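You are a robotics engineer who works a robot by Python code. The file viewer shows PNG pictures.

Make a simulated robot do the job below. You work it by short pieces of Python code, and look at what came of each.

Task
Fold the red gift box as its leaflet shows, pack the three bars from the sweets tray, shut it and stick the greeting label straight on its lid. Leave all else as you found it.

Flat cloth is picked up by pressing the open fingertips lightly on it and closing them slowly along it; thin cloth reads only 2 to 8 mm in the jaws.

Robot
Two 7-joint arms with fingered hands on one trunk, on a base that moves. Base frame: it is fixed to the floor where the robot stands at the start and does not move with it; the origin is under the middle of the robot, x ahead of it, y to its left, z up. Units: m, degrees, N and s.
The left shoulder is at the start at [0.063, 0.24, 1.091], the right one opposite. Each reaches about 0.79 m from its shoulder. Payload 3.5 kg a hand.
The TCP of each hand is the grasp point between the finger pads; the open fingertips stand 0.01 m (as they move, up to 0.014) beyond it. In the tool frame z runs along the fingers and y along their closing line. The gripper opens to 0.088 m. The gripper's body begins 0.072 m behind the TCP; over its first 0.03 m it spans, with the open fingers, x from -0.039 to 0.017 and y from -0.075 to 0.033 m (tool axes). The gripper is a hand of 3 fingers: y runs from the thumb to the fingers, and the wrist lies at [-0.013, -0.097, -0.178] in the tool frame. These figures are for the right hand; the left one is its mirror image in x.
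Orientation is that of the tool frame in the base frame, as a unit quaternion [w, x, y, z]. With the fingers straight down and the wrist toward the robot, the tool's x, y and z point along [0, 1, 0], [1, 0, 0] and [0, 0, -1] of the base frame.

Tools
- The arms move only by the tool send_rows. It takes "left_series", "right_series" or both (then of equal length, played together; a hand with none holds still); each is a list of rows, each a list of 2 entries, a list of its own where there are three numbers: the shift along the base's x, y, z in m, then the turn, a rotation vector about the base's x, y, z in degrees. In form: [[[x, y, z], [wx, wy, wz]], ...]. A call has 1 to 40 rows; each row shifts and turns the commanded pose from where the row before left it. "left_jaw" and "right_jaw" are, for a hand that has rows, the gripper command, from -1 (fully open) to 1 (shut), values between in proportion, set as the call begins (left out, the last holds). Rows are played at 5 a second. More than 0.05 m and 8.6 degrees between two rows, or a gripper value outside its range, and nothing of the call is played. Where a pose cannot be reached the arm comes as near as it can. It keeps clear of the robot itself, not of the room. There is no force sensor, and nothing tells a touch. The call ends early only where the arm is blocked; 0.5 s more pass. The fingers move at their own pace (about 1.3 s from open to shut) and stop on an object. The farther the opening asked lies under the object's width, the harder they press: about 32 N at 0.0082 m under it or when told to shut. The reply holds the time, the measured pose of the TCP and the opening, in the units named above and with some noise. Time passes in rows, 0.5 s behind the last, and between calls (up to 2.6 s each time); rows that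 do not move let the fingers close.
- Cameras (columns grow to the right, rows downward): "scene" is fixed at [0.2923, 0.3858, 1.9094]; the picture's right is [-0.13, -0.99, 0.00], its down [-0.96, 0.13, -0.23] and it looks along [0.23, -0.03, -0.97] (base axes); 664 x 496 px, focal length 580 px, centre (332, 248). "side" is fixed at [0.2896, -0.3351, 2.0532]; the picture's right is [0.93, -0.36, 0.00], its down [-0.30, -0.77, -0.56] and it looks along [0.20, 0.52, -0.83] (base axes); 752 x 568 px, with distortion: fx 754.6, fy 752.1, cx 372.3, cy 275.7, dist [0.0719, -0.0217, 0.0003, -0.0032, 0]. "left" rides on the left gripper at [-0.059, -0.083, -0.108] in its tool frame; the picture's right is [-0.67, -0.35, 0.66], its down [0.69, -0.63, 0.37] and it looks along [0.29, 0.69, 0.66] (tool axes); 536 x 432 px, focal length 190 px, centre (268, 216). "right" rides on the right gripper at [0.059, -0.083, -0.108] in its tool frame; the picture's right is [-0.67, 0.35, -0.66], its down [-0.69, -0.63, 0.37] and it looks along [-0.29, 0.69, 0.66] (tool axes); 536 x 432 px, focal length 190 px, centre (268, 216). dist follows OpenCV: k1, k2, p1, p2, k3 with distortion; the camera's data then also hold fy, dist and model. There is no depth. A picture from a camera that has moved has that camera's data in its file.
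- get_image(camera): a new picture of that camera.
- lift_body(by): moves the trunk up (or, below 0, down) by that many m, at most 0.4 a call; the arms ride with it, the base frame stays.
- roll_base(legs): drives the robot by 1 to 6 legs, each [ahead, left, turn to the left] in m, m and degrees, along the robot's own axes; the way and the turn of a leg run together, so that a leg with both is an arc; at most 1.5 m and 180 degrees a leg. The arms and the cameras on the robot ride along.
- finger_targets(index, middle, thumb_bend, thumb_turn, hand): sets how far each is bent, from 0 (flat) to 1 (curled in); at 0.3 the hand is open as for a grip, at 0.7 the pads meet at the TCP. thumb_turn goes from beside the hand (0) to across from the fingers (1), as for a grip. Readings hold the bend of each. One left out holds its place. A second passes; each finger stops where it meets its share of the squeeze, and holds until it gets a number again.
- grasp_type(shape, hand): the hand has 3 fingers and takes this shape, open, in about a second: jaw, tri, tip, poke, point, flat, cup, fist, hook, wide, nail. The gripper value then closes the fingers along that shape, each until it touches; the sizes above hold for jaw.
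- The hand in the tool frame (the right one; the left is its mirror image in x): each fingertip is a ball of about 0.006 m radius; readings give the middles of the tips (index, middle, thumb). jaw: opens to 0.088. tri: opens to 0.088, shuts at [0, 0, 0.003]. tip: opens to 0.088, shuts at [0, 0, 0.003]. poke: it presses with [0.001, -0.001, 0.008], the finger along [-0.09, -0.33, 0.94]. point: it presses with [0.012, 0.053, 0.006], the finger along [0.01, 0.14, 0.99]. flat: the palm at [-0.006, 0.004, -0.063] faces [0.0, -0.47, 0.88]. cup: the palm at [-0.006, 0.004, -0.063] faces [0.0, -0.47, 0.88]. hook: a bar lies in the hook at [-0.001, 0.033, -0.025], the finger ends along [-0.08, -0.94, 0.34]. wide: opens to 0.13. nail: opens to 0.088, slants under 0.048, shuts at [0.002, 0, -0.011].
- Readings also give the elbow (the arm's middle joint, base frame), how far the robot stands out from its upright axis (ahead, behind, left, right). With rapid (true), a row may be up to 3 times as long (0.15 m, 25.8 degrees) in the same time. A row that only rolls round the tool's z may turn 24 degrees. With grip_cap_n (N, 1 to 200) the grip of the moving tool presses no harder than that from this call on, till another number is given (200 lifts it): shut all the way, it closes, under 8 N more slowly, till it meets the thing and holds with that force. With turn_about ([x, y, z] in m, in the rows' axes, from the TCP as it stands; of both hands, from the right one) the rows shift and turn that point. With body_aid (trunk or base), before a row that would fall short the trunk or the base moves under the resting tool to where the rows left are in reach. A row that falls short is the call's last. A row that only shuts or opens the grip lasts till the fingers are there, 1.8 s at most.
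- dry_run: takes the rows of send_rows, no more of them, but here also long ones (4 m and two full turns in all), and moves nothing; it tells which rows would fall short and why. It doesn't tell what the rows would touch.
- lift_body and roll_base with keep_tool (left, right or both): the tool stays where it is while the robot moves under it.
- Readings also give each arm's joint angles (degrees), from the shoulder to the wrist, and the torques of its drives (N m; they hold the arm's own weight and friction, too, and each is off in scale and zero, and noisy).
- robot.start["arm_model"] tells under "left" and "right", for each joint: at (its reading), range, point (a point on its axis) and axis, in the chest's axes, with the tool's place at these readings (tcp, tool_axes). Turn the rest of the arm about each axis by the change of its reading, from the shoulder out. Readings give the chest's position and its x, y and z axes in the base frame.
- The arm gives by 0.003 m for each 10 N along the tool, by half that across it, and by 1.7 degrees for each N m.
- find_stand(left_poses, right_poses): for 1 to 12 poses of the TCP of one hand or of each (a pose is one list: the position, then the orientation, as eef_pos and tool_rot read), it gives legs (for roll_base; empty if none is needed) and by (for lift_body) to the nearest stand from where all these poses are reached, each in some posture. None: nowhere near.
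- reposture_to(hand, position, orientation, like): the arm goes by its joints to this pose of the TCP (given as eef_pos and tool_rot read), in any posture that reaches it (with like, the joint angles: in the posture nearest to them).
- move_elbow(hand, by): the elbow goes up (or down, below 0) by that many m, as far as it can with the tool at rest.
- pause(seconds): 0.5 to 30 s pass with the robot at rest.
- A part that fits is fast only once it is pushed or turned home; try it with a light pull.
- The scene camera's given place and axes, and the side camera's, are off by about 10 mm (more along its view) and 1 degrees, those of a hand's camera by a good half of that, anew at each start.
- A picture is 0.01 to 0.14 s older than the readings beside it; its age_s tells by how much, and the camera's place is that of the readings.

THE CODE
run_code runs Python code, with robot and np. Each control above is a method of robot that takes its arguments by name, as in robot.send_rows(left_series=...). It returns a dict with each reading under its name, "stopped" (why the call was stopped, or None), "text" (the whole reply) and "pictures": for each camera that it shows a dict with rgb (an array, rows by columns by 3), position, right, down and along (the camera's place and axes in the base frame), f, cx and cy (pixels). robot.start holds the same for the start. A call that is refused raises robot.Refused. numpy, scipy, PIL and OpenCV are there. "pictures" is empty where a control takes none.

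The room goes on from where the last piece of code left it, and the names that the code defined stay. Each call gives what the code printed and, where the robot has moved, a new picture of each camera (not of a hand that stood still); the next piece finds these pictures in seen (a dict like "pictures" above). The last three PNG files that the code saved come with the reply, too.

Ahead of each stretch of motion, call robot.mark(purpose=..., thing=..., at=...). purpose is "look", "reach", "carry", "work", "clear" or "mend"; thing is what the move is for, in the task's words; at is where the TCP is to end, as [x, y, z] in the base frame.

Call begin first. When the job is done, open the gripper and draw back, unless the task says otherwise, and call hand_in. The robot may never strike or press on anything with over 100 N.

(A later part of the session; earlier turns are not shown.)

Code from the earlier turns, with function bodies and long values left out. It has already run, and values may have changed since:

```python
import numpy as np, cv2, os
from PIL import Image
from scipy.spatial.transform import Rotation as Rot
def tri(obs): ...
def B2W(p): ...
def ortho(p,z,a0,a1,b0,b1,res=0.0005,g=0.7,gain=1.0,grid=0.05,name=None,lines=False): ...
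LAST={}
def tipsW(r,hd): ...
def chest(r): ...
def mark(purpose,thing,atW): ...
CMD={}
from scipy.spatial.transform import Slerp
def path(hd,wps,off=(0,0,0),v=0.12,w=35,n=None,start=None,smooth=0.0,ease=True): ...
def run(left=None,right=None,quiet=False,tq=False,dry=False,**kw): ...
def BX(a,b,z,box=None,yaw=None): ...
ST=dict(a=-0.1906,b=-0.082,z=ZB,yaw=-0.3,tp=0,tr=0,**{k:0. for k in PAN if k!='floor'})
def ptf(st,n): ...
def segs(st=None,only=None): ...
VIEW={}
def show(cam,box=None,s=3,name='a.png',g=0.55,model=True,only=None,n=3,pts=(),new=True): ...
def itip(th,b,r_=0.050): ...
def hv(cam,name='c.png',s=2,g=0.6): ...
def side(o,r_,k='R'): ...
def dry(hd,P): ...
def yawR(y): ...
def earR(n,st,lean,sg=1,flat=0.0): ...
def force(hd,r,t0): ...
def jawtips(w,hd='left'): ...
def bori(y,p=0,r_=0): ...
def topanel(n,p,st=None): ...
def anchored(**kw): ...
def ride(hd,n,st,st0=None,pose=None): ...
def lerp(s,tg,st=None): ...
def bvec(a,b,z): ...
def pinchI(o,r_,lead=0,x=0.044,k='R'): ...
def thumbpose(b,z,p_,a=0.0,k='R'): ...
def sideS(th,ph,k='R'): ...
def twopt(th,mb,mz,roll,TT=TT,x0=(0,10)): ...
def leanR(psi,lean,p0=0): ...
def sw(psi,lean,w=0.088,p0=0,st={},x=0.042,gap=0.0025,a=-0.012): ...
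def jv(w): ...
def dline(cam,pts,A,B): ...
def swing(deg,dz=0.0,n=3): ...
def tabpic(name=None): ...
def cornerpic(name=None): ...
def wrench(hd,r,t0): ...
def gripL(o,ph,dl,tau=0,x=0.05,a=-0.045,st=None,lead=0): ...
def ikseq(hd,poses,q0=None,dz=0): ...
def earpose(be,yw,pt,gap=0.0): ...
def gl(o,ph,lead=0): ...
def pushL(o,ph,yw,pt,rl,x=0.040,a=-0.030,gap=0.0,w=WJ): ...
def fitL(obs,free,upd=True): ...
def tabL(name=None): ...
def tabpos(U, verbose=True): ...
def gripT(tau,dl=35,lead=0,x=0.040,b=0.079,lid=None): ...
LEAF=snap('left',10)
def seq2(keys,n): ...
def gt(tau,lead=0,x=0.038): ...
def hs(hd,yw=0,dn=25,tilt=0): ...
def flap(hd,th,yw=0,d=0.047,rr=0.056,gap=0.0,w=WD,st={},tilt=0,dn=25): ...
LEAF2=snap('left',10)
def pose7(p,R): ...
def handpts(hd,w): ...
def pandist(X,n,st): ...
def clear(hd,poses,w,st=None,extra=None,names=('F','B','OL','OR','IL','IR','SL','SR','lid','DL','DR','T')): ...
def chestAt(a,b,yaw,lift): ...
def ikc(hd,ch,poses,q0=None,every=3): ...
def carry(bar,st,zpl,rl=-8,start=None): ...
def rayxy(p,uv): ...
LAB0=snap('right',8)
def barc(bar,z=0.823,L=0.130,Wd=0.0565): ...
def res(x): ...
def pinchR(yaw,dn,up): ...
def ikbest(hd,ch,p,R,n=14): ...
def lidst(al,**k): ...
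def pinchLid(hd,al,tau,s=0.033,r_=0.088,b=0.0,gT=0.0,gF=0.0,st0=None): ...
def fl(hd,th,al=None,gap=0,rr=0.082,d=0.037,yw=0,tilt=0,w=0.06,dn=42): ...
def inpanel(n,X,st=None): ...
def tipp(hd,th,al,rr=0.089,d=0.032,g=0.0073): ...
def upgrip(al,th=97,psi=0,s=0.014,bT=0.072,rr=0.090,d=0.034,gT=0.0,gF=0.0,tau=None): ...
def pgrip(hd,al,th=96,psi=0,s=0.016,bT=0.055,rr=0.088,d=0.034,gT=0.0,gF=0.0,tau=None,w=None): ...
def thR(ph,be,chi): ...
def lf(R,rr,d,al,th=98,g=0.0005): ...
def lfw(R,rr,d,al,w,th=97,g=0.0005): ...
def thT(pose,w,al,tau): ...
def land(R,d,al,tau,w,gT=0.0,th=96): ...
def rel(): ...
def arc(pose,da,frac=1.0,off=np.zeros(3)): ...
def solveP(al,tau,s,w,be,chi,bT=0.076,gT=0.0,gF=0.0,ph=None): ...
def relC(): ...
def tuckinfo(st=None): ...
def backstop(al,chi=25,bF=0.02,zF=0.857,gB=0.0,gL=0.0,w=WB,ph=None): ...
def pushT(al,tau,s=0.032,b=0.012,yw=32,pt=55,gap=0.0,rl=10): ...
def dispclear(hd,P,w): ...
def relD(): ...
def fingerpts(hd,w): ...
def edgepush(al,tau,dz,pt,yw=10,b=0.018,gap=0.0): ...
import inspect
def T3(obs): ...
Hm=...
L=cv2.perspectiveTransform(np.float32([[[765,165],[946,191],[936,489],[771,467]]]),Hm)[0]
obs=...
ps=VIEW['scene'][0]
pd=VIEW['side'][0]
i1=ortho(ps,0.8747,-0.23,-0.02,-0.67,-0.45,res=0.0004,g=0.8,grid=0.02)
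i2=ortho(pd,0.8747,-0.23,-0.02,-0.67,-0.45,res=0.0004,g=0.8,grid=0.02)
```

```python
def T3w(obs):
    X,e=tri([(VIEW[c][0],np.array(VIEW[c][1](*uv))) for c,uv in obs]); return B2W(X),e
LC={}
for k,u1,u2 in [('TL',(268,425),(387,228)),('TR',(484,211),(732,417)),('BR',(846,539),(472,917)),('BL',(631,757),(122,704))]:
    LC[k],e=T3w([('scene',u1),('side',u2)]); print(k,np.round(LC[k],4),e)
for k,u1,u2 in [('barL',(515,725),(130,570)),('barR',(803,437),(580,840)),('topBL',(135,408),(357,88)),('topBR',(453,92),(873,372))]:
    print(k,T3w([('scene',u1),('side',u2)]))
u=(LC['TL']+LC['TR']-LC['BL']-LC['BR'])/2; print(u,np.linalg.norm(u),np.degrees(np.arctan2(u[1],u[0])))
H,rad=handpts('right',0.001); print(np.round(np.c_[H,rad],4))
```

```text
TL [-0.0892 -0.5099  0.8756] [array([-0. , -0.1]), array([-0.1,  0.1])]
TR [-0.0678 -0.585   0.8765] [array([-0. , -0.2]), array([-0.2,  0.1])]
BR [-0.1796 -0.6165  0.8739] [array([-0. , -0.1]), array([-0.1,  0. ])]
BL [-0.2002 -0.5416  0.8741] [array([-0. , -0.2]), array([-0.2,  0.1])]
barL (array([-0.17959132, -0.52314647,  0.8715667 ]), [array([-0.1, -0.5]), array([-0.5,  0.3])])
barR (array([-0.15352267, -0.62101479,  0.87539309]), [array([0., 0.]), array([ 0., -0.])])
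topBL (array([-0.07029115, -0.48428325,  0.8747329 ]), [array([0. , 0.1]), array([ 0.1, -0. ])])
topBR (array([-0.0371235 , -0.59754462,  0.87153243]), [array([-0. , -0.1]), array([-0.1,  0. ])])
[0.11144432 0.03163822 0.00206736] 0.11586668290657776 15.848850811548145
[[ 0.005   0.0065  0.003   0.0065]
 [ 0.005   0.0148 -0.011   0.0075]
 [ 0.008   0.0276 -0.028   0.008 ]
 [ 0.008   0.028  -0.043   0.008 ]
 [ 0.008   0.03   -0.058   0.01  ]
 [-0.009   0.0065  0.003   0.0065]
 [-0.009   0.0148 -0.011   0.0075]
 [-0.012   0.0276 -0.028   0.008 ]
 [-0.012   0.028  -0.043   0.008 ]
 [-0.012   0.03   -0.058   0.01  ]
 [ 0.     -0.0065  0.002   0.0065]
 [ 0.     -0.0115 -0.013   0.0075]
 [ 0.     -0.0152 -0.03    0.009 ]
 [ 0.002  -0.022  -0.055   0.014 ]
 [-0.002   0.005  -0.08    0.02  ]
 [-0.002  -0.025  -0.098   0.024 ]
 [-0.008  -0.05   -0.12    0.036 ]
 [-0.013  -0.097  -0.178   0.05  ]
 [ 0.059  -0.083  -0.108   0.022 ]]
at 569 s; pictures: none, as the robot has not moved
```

```python
YL=15.85; uL=np.array([np.cos(np.radians(YL)),np.sin(np.radians(YL)),0]); vL=np.array([-uL[1],uL[0],0])
ML=(LC['BL']+LC['BR'])/2; ML[2]=0.8745
def RY(d): return Rot.from_euler('y',d,degrees=True).as_matrix()
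def tabclear(hd,P,w):
    H,rad=handpts(hd,w); best=(9,0,0)
    for i,(p,R) in enumerate(P):
        X=p+H@R.T; d=np.linalg.norm(X-np.clip(X,[-0.2245,-0.81,0.76],[0.4,0.26,0.8]),axis=1)-rad
        if d.min()<best[0]: best=(d.min(),i,d.argmin())
    return np.round(best,3)
ch=chest(LAST['r'])
print(LAST['r']['right_joint angles'])
for rel in (20,26,32):
    Rp=pinchR(YL+rel,6,True); pick=ML+0.009*uL+0.004*vL*0
    pre=pick-0.035*Rp[:,2]*np.array([1,1,0])
    Rm=Slerp([0,1],Rot.from_matrix([CMD['right'][1],Rp]))(0.25).as_matrix()
    P=path('right',[(np.array([-0.205,-0.33,0.90]),Rm),(pre+np.array([-0.012,0.0,0.0]),Rp)],v=0.14,smooth=0.4)
    print('rel',rel,len(P),tabclear('right',P,0.034),dispclear('right',P,0.034)); clear('right',P,0.034)
    q=ikc('right',ch,P,every=5)
    P2=path('right',[(pick,Rp)],start=P[-1],v=0.05); q=ikc('right',ch,P2,q,every=20); print(tabclear('right',P2,0.034))
    Rq=yawR(ST['yaw'])@RY(12)@pinchR(rel,0,True); pl=BX(-0.041,-0.02,0.895)
    P3=path('right',[(pick+[-0.01,0,0.05],None),(pl+[0,0,0.03],Rq),(pl,None)],start=P2[-1],v=0.12,smooth=0.3); q=ikc('right',ch,P3,q,every=6); clear('right',P3,0.002)
```

```text
[29.5, 21.7, -48.6, 106.3, -22.5, -30.0, 73.5]
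rel 20 17 [ 0.044 16.    11.   ] [ 0.012 10.    10.   ]
right {}
   0 [ 27  22 -47 107 -26 -27  74] e0.0000 m 37 elb [-0.45 -0.65  0.89] wr [-0.32 -0.39  0.92]
   5 [  6  25 -31 115 -47  -4  74] e0.0000 m 28 elb [-0.56 -0.69  0.87] wr [-0.35 -0.49  0.9 ]
   10 [ -9  14  -3 109 -51  39  52] e0.0000 m 35 elb [-0.64 -0.65  0.87] wr [-0.36 -0.61  0.84]
   15 [ -9  15  10  96 -45  65  37] e0.0000 m 38 elb [-0.64 -0.67  0.87] wr [-0.37 -0.7   0.8 ]
   16 [ -9  16  12  93 -44  68  35] e0.0000 m 38 elb [-0.64 -0.67  0.87] wr [-0.37 -0.72  0.8 ]
   0 [ -8  16  11  93 -44  68  35] e0.0000 m 38 elb [-0.63 -0.67  0.87] wr [-0.36 -0.71  0.8 ]
   5 [ -2  15  10  89 -45  65  35] e0.0001 m 37 elb [-0.6  -0.66  0.86] wr [-0.33 -0.7   0.8 ]
[ 0.029  5.    16.   ]
   0 [ -3  15  10  92 -44  63  37] e0.0000 m 38 elb [-0.61 -0.66  0.86] wr [-0.33 -0.7   0.81]
   6 [ -2  12   4 103 -46  47  45] e0.0000 m 34 elb [-0.61 -0.64  0.86] wr [-0.32 -0.63  0.85]
   12 [  6   0  -6  98 -51  34  42] e0.0000 m 23 elb [-0.57 -0.57  0.85] wr [-0.29 -0.51  0.86]
   18 [ 16 -14  -8  84 -53  31  33] e0.0000 m 8 elb [-0.53 -0.49  0.87] wr [-0.26 -0.39  0.86]
   22 [ 20 -19  -3  72 -52  38  23] e0.0000 m 4 elb [-0.52 -0.46  0.88] wr [-0.25 -0.36  0.83]
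right {'F': '6@22/12', 'lid': '14@22/11', 'T': '15@22/12'}
rel 26 17 [ 0.043 16.    11.   ] [ 0.01 10.   10.  ]
right {}
   0 [ 27  22 -47 107 -26 -27  74] e0.0000 m 37 elb [-0.45 -0.65  0.89] wr [-0.32 -0.39  0.92]
   5 [  7  26 -31 115 -46  -2  73] e0.0000 m 29 elb [-0.55 -0.69  0.88] wr [-0.34 -0.5   0.9 ]
   10 [ -7  18  -4 107 -48  41  52] e0.0000 m 36 elb [-0.63 -0.67  0.87] wr [-0.35 -0.62  0.84]
   15 [ -7  21   8  92 -43  69  37] e0.0000 m 43 elb [-0.63 -0.69  0.88] wr [-0.35 -0.72  0.8 ]
   16 [ -6  21   9  89 -43  73  35] e0.0000 m 44 elb [-0.62 -0.7   0.88] wr [-0.35 -0.73  0.8 ]
   0 [ -6  21   9  89 -43  72  35] e0.0000 m 44 elb [-0.62 -0.69  0.88] wr [-0.35 -0.73  0.8 ]
   5 [  0  20   7  85 -43  70  35] e0.0001 m 43 elb [-0.59 -0.68  0.87] wr [-0.31 -0.71  0.8 ]
[ 0.022  5.    16.   ]
   0 [ -1  20   8  88 -43  67  38] e0.0000 m 43 elb [-0.59 -0.69  0.87] wr [-0.31 -0.71  0.81]
   6 [  0  17   3 100 -44  51  46] e0.0000 m 39 elb [-0.59 -0.67  0.86] wr [-0.31 -0.65  0.85]
   12 [  8   6  -8  96 -48  37  45] e0.0000 m 28 elb [-0.55 -0.6   0.85] wr [-0.28 -0.52  0.86]
   18 [ 19  -8 -11  83 -50  32  38] e0.0000 m 14 elb [-0.51 -0.51  0.87] wr [-0.25 -0.4   0.86]
   22 [ 22 -13  -7  71 -49  39  28] e0.0000 m 9 elb [-0.5  -0.49  0.88] wr [-0.24 -0.37  0.83]
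right {'F': '7@22/12', 'lid': '13@22/11', 'T': '15@22/12'}
rel 32 17 [ 0.043 16.    11.   ] [9.e-03 1.e+01 1.e+01]
right {}
   0 [ 27  22 -47 107 -26 -27  74] e0.0000 m 37 elb [-0.45 -0.65  0.89] wr [-0.32 -0.4   0.92]
   5 [  7  27 -30 114 -45   0  73] e0.0000 m 29 elb [-0.55 -0.7   0.88] wr [-0.34 -0.5   0.89]
   10 [ -6  22  -5 105 -46  44  52] e0.0000 m 39 elb [-0.62 -0.69  0.87] wr [-0.34 -0.63  0.84]
   15 [ -4  26   5  88 -42  74  37] e0.0000 m 48 elb [-0.61 -0.71  0.88] wr [-0.33 -0.74  0.8 ]
   16 [ -4  26   6  85 -42  78  35] e0.0000 m 49 elb [-0.6  -0.72  0.88] wr [-0.33 -0.75  0.8 ]
   0 [ -3  26   6  84 -42  78  35] e0.0000 m 49 elb [-0.6  -0.72  0.88] wr [-0.33 -0.75  0.8 ]
   5 [  2  25   4  81 -42  75  35] e0.0001 m 47 elb [-0.57 -0.7   0.88] wr [-0.3  -0.72  0.8 ]
[1.5e-02 5.0e+00 1.6e+01]
   0 [  1  25   5  85 -42  72  37] e0.0000 m 48 elb [-0.58 -0.71  0.88] wr [-0.3  -0.72  0.81]
   6 [  2  22   1  97 -42  56  46] e0.0000 m 44 elb [-0.58 -0.69  0.87] wr [-0.29 -0.66  0.85]
   12 [ 11  10  -9  94 -45  41  47] e0.0000 m 33 elb [-0.54 -0.62  0.86] wr [-0.26 -0.53  0.85]
   18 [ 22  -3 -13  80 -47  35  41] e0.0000 m 19 elb [-0.49 -0.54  0.87] wr [-0.23 -0.41  0.86]
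   22 [ 25  -8 -10  69 -47  42  32] e0.0000 m 14 elb [-0.48 -0.51  0.88] wr [-0.23 -0.39  0.83]
right {'F': '7@22/12', 'lid': '13@22/12', 'T': '14@22/12'}
at 569 s; pictures: none, as the robot has not moved
```

```python
rel=26
Rp=pinchR(YL+rel,6,True); pick=ML+0.009*uL
pre=pick-0.035*Rp[:,2]*np.array([1,1,0])+np.array([-0.004,0,0])
Rm=Slerp([0,1],Rot.from_matrix([CMD['right'][1],Rp]))(0.25).as_matrix()
P=path('right',[(np.array([-0.215,-0.33,0.90]),Rm),(pre+np.array([-0.02,0.03,0.005]),Slerp([0,1],Rot.from_matrix([CMD['right'][1],Rp]))(0.9).as_matrix()),(pre,Rp)],v=0.14,smooth=0.3)
print(len(P),tabclear('right',P,0.034),dispclear('right',P,0.034)); dry('right',P)
mark('reach','greeting label',pick)
r=run(right=P,tq=True)
hv('right','c.png')
show('side',(405,385,565,568),s=5,name='b.png',model=False,n=2,g=0.8)
```

```text
18 [ 0.043 17.    11.   ] [5.0e-03 1.7e+01 1.0e+01]
every row is in reach
right fingertips at the last pose, as now bent (base frame): [[0.533, -0.074, 0.897], [0.545, -0.082, 0.898], [0.535, -0.082, 0.852]]
R t573.1 p[-0.2115 -0.6015  0.8745] ypr[41.7 84.  -0.4] w0.0298 err[-0.3 -1.6  0. ] 0.4deg
   q [ -6  23   8  88 -40  72  34] elb [-0.62 -0.7   0.88] bend [0.55, 0.54, 0.57, 1.0] tips [[-0.2105, -0.5933, 0.8963], [-0.2016, -0.6054, 0.8973], [-0.2109, -0.6005, 0.8514]]
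   tq [1.96, 5.22, 1.79, 2.61, 0.23, 0.4, 0.04]
at 573 s; pictures: scene, right, side, c.png, b.png
```

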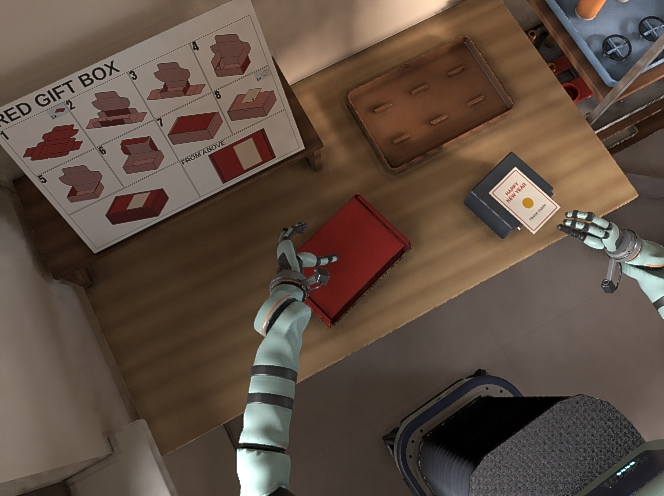

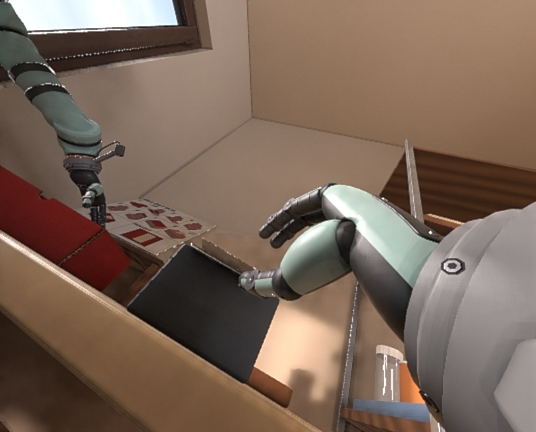

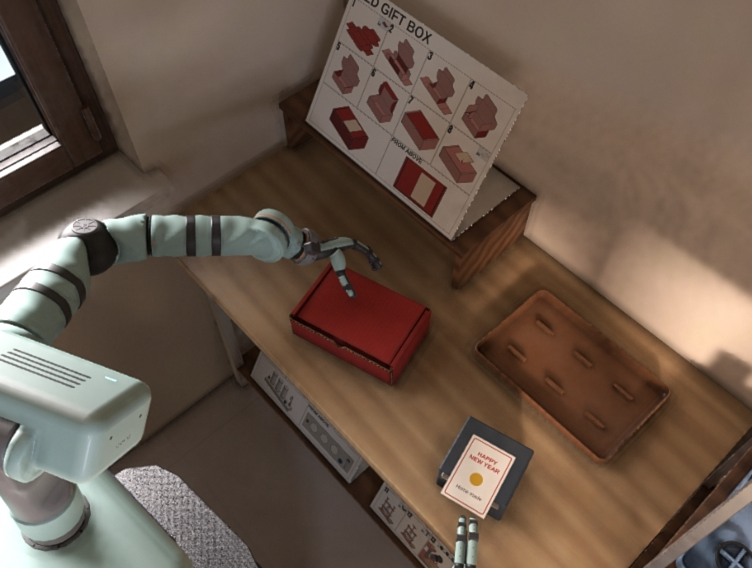

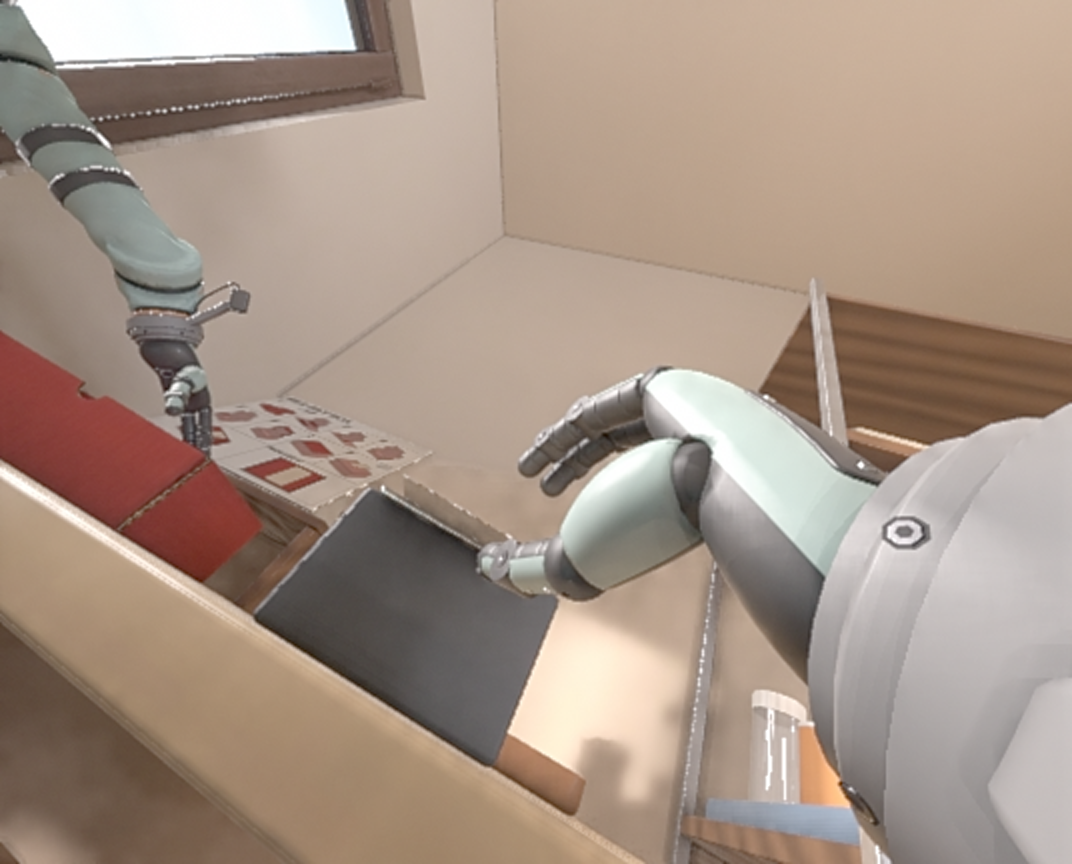

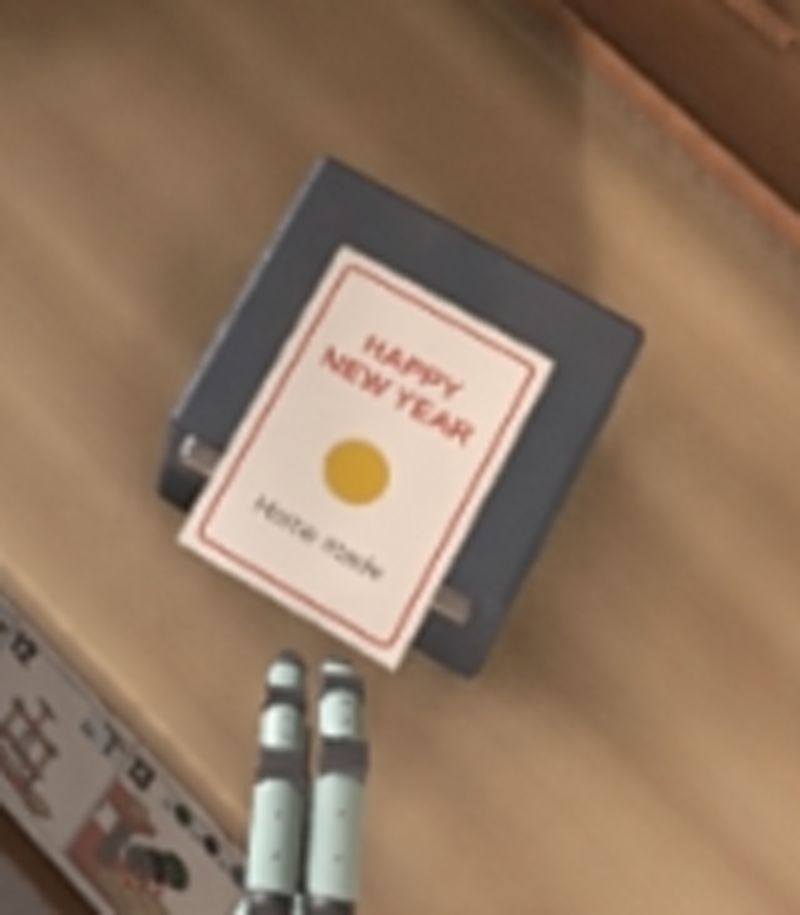

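```python
pts=[LC['BL'],LC['BR']]+list(tipsW(r,'right'))
show('right',(165,205,305,325),s=8,name='a.png',model=False,n=4,pts=pts,g=0.8)
show('scene',(500,170,630,270),s=8,name='b.png',model=False,n=4,pts=pts,g=0.8)
show('side',(425,470,525,568),s=8,name='c.png',model=False,n=4,pts=pts,g=0.8)
print(np.round(pts,4))
```

```text
[[-0.2002 -0.5416  0.8741]
 [-0.1796 -0.6165  0.8739]
 [-0.2105 -0.5933  0.8963]
 [-0.2016 -0.6054  0.8973]
 [-0.2109 -0.6005  0.8514]]
at 573 s; pictures: a.png, b.png, c.png
```

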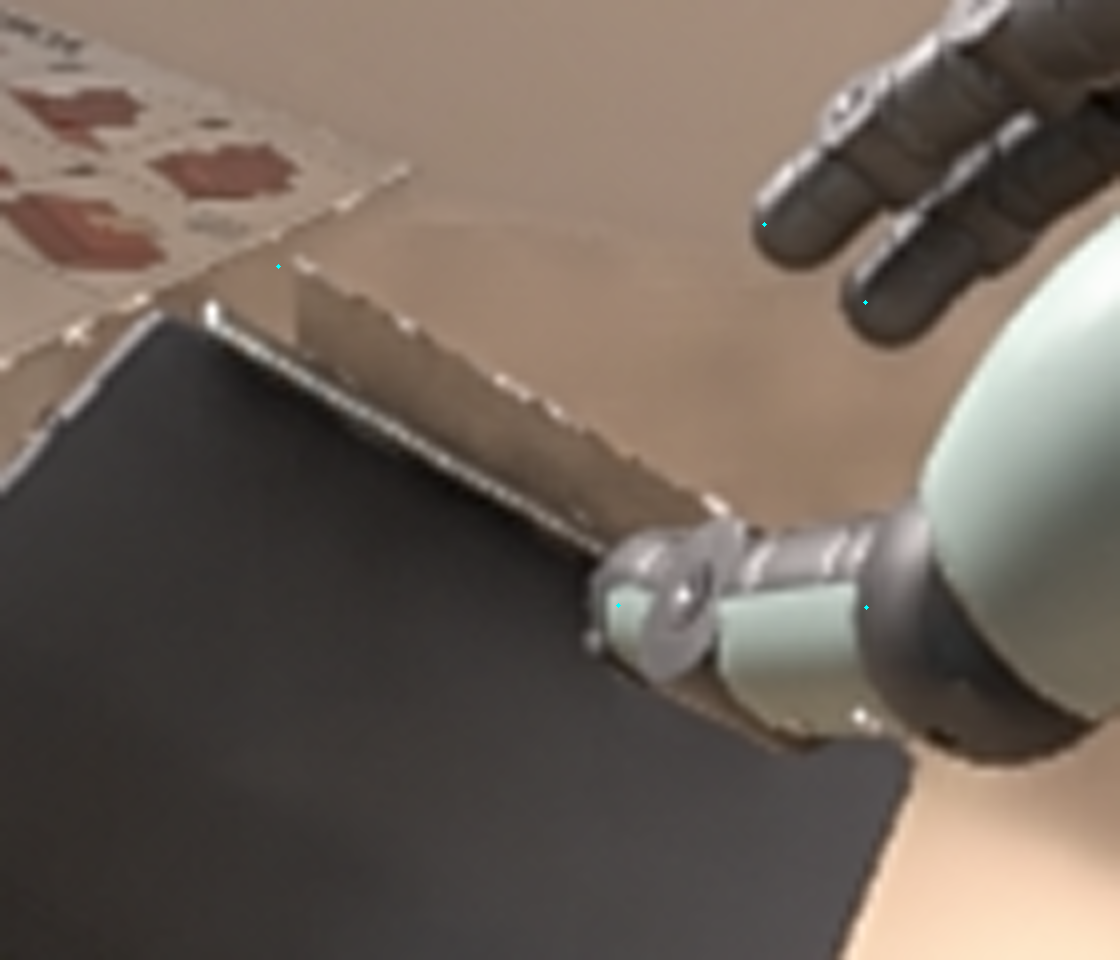

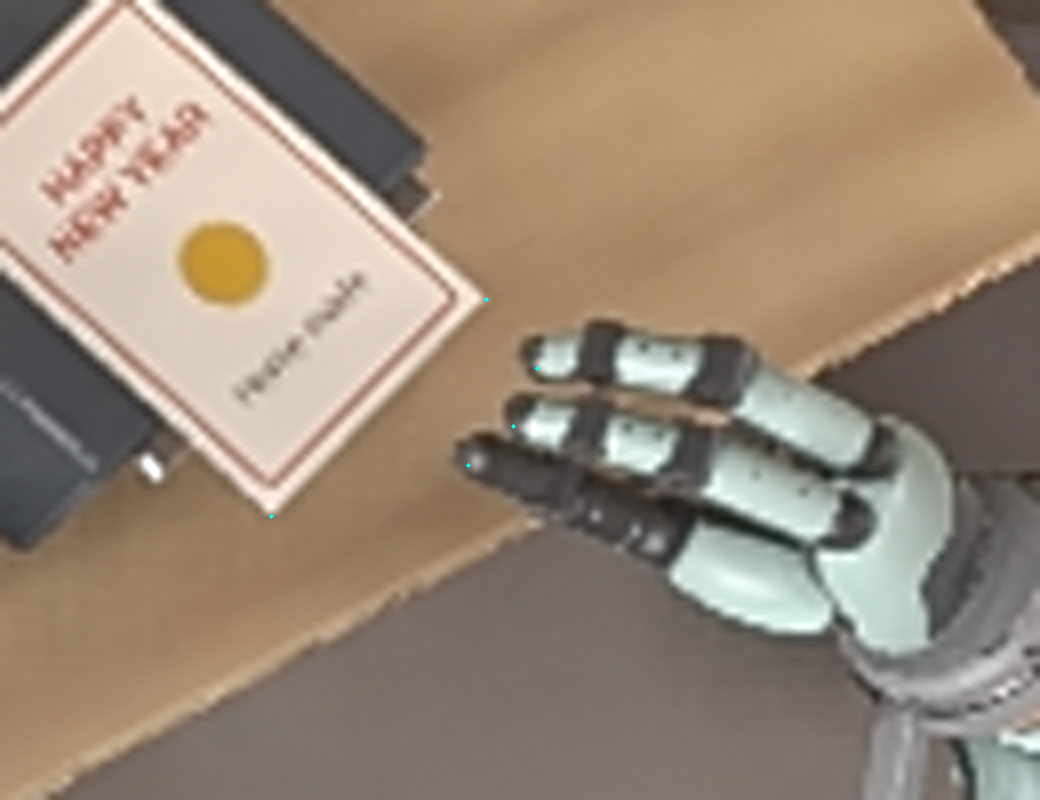

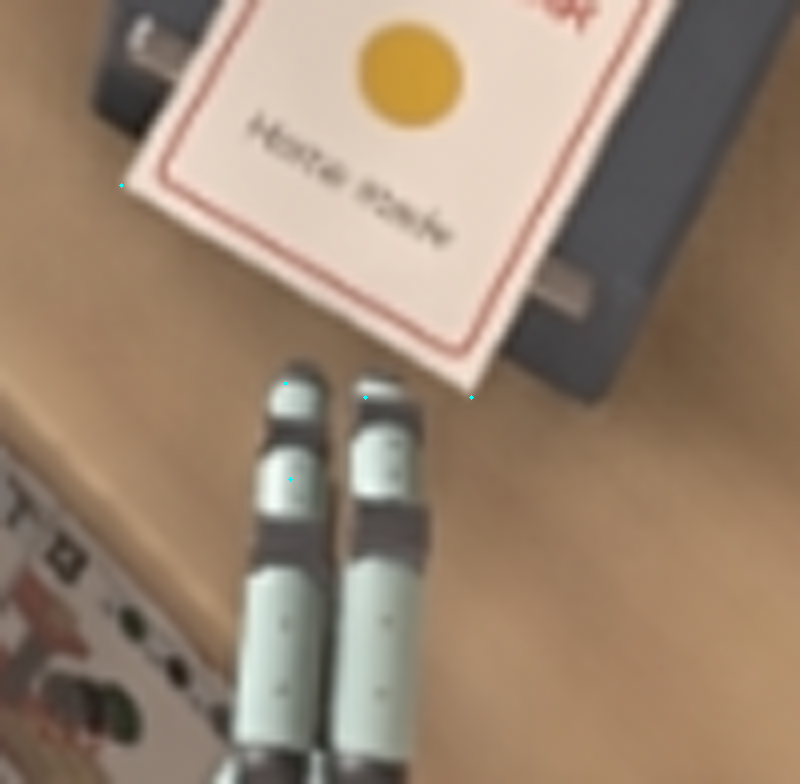

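```python
pick=ML+0.009*uL+0.003*vL; pick[2]=0.875
P=path('right',[(pick,Rp)],v=0.05)
print(len(P),tabclear('right',P,0.034))
r=run(right=P)
r=run(right=[P[-1]]*4,right_jaw=1.0,grip_cap_n=12,tq=True)
pts=list(tipsW(r,'right'))
show('right',(165,205,325,325),s=7,name='a.png',model=False,n=1,g=0.8)
show('scene',(470,150,630,270),s=7,name='b.png',model=False,n=1,g=0.8)
show('side',(425,410,545,568),s=6,name='c.png',model=False,n=1,g=0.8)
```

```text
5 [ 0.023  4.    16.   ]
R t574.7 p[-0.1829 -0.5759  0.8758] ypr[41.6 84.1 -0.2] w0.0298 err[-0.8 -2.1  0.8] 0.4deg
   q [ -1  21   7  86 -42  69  35] elb [-0.59 -0.68  0.87] bend [0.55, 0.54, 0.57, 1.0] tips [[-0.1819, -0.5677, 0.8977], [-0.173, -0.5799, 0.8986], [-0.1823, -0.5749, 0.8527]]
R t576.6 p[-0.1822 -0.5749  0.8753] ypr[41.7 84.1 -0.2] w0.0000 err[-0.2 -1.2  0.3] 0.2deg
   q [ -1  20   7  86 -42  69  35] elb [-0.59 -0.68  0.87] bend [0.69, 0.71, 0.7, 1.0] tips [[-0.1802, -0.5708, 0.8792], [-0.1739, -0.58, 0.8806], [-0.1806, -0.5746, 0.8712]]
   tq [2.24, 4.45, 2.43, 2.73, 0.34, 0.22, -0.02]
at 577 s; pictures: scene, right, side, a.png, b.png, c.png
```

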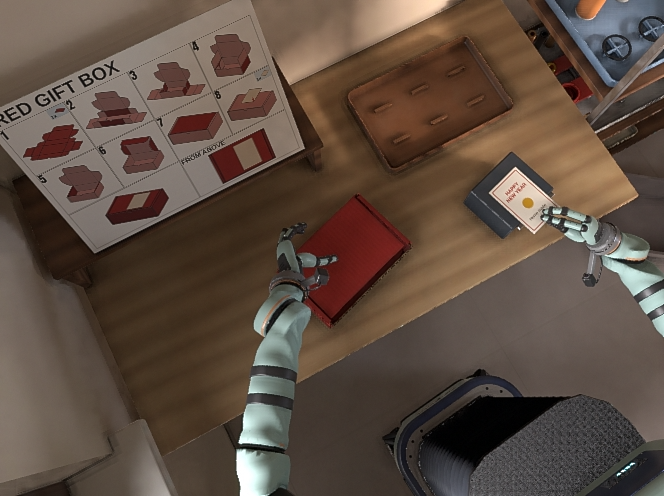

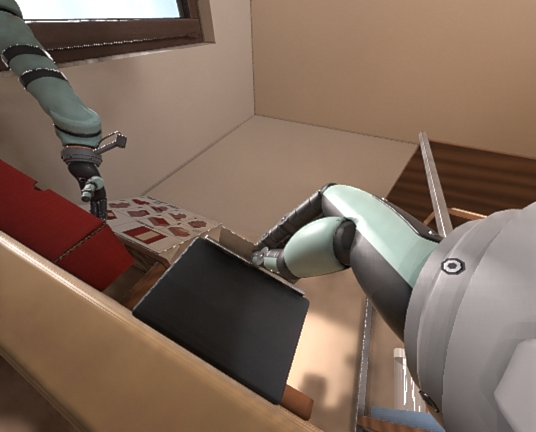

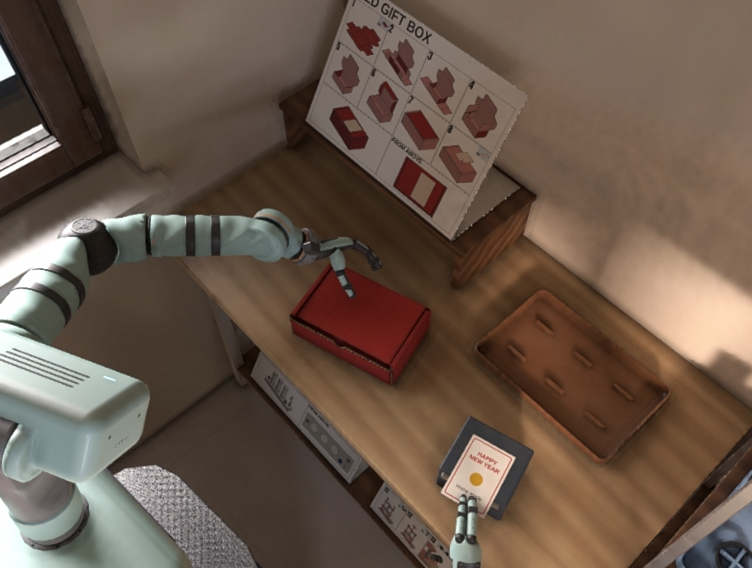

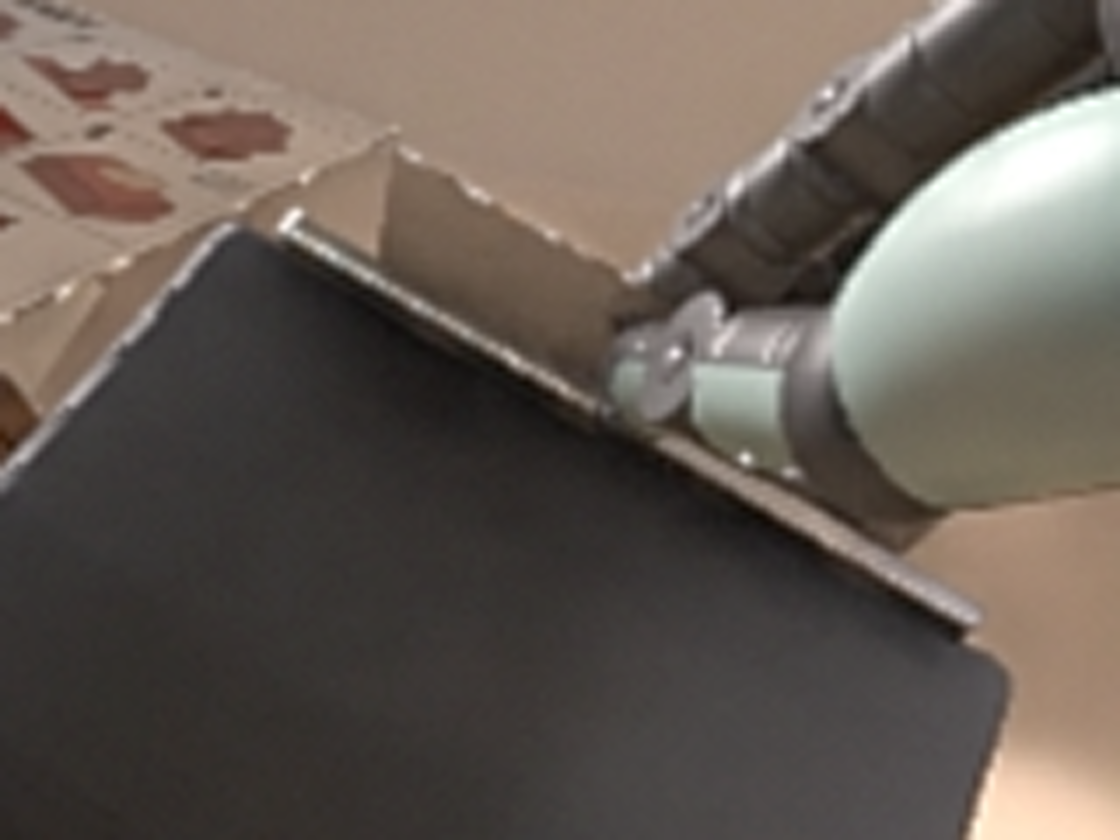

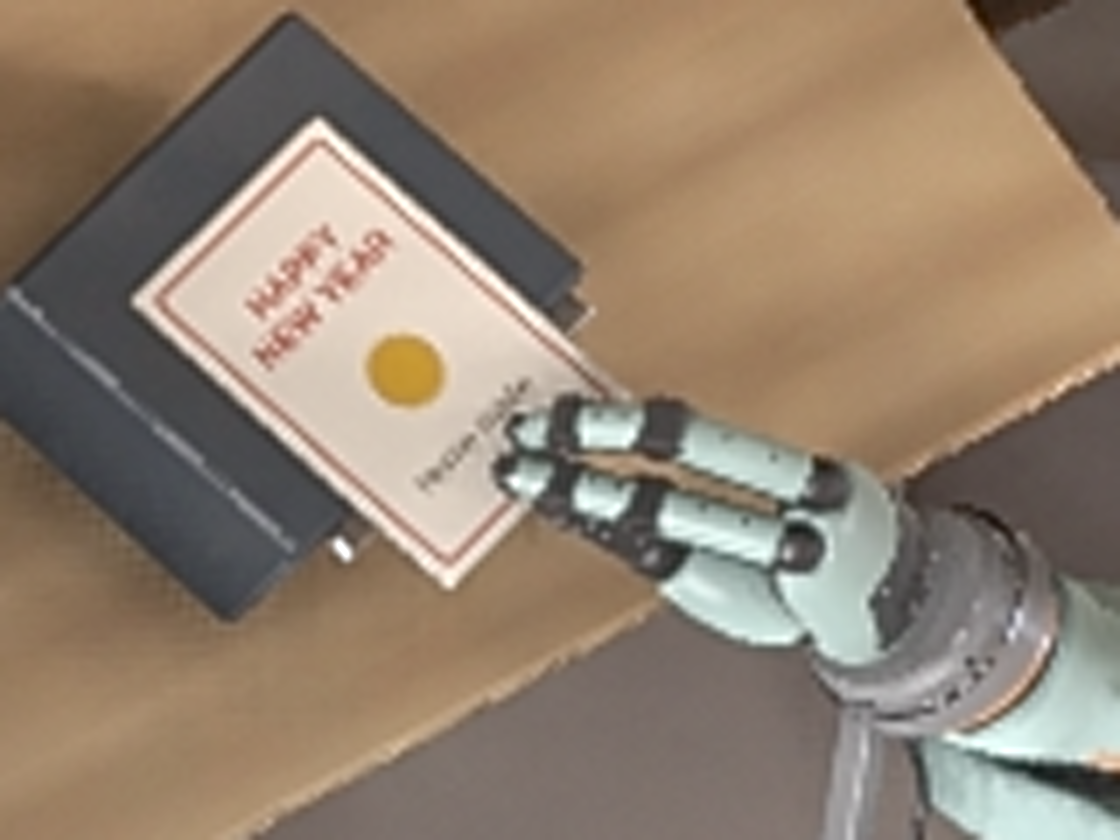

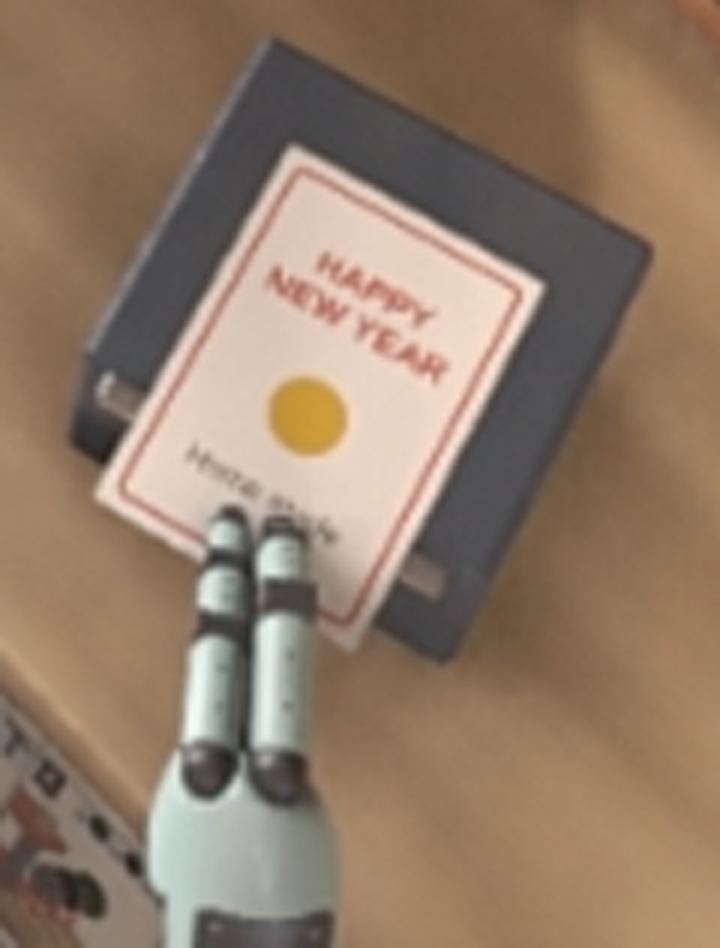

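```python
mark('carry','greeting label',BX(-0.04,-0.02,0.9))
P=path('right',[(pick+np.array([0,0,0.008])-0.005*uL,None),(pick+np.array([0,0,0.035])-0.012*uL,None)],v=0.03)
print(len(P))
r=run(right=P,tq=True)
show('right',(135,185,335,345),s=6,name='a.png',model=False,n=1,g=0.8)
show('scene',(470,150,630,270),s=7,name='b.png',model=False,n=1,g=0.8)
show('side',(425,410,545,568),s=6,name='c.png',model=False,n=1,g=0.8)
```

```text
8
R t578.5 p[-0.1938 -0.5788  0.9124] ypr[41.7 84.  -0.2] w0.0000 err[-0.2 -1.8  2.4] 0.2deg
   q [ -4  22   8  96 -41  62  41] elb [-0.61 -0.7   0.88] bend [0.7, 0.7, 0.7, 1.0] tips [[-0.1931, -0.5741, 0.9155], [-0.1848, -0.5829, 0.9165], [-0.1909, -0.5789, 0.908]]
   tq [1.91, 4.58, 1.86, 2.88, 0.2, 0.52, 0.02]
at 579 s; pictures: scene, right, side, a.png, b.png, c.png
```

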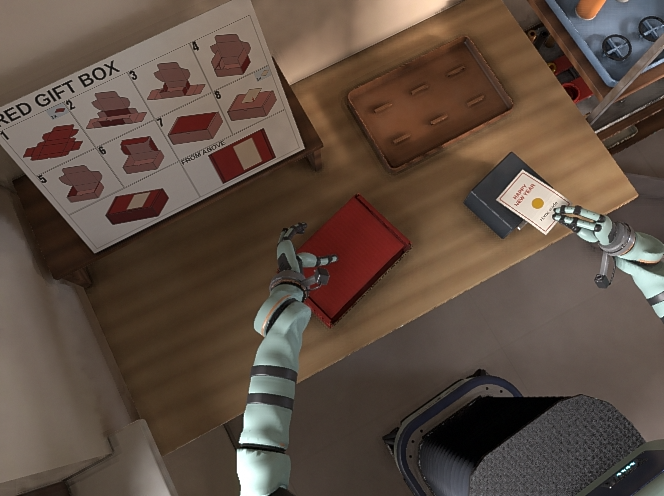

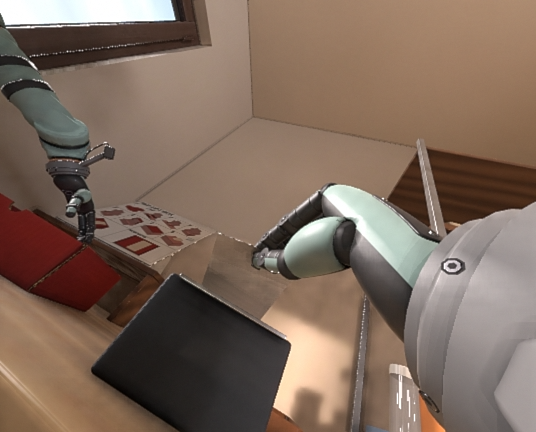

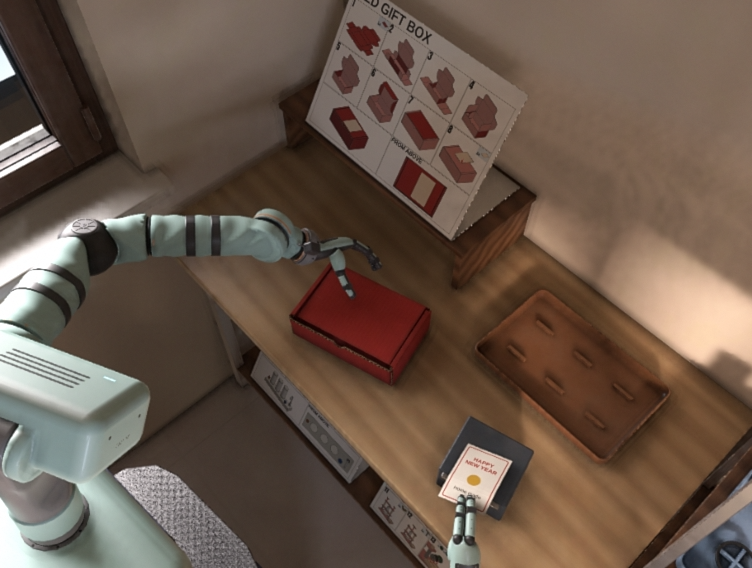

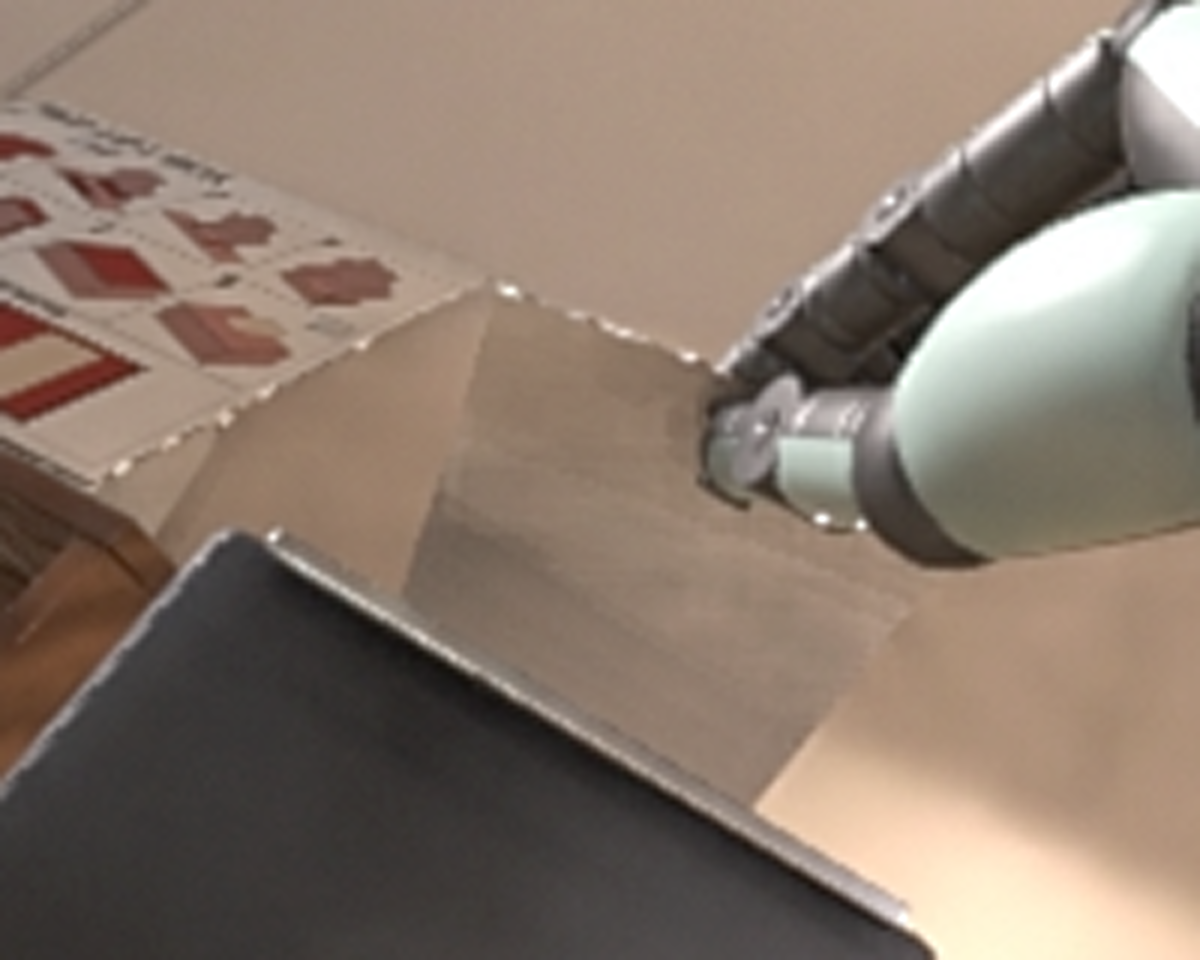

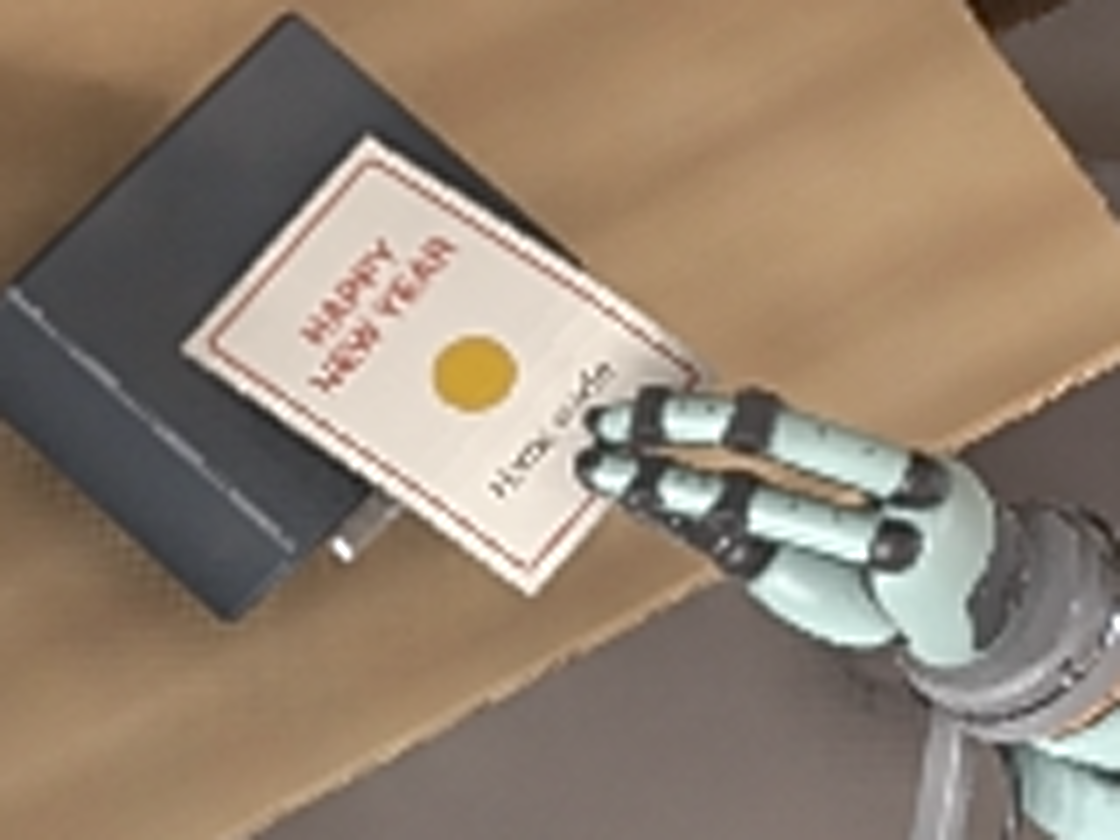

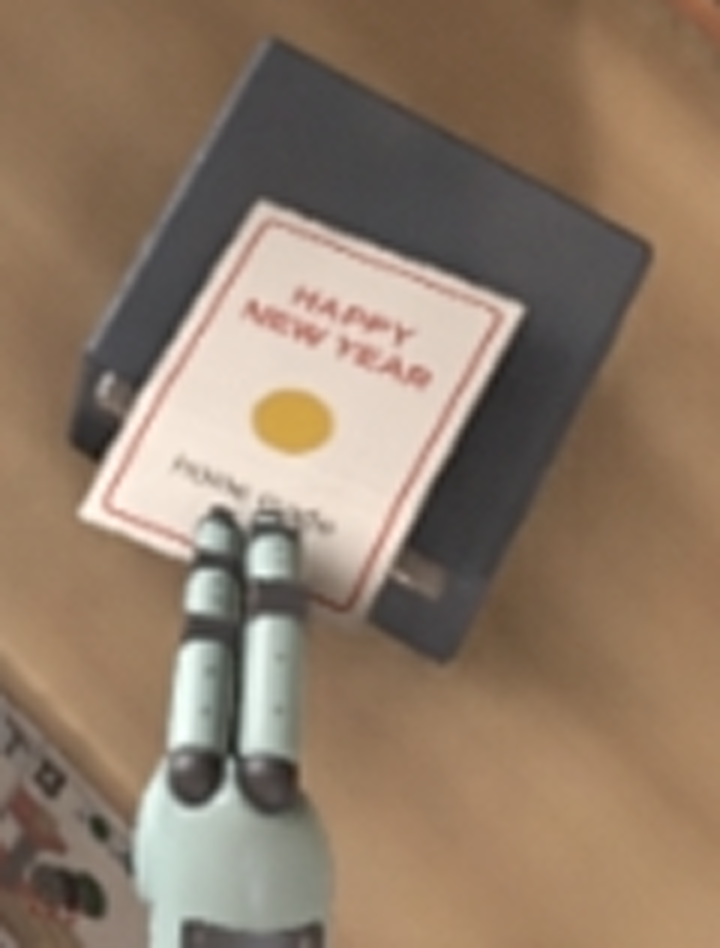

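```python
for k,ob in [('TL',[('scene',(180,348)),('side',(259,197))]),('TR',[('scene',(367,132)),('side',(528,306))]),('BL',[('scene',(533,598)),('side',(78,515)),('right',(493,283))]),('dot',[('scene',(475,373)),('side',(292,421))])]:
    X,e=T3w(ob); print(k,np.round(X,4),e, 'u,v',np.round([(X-CMD['right'][0])@uL,(X-CMD['right'][0])@vL],4))
```

```text
TL [-0.1071 -0.515   0.8752] [array([-0. , -0.1]), array([-0.1,  0. ])] u,v [0.1002 0.036 ]
TR [-0.0814 -0.5874  0.8895] [array([0. , 0.1]), array([ 0.1, -0. ])] u,v [ 0.1051 -0.0406]
BL [-0.2144 -0.5475  0.9047] [array([ 0.2, -0.2]), array([-0.2, -0. ]), array([-0.4,  0.1])] u,v [-0.0119  0.0341]
dot [-0.1554 -0.5682  0.9037] [array([0. , 0.1]), array([ 0.1, -0. ])] u,v [ 0.0392 -0.002 ]
at 579 s; pictures: none, as the robot has not moved
```

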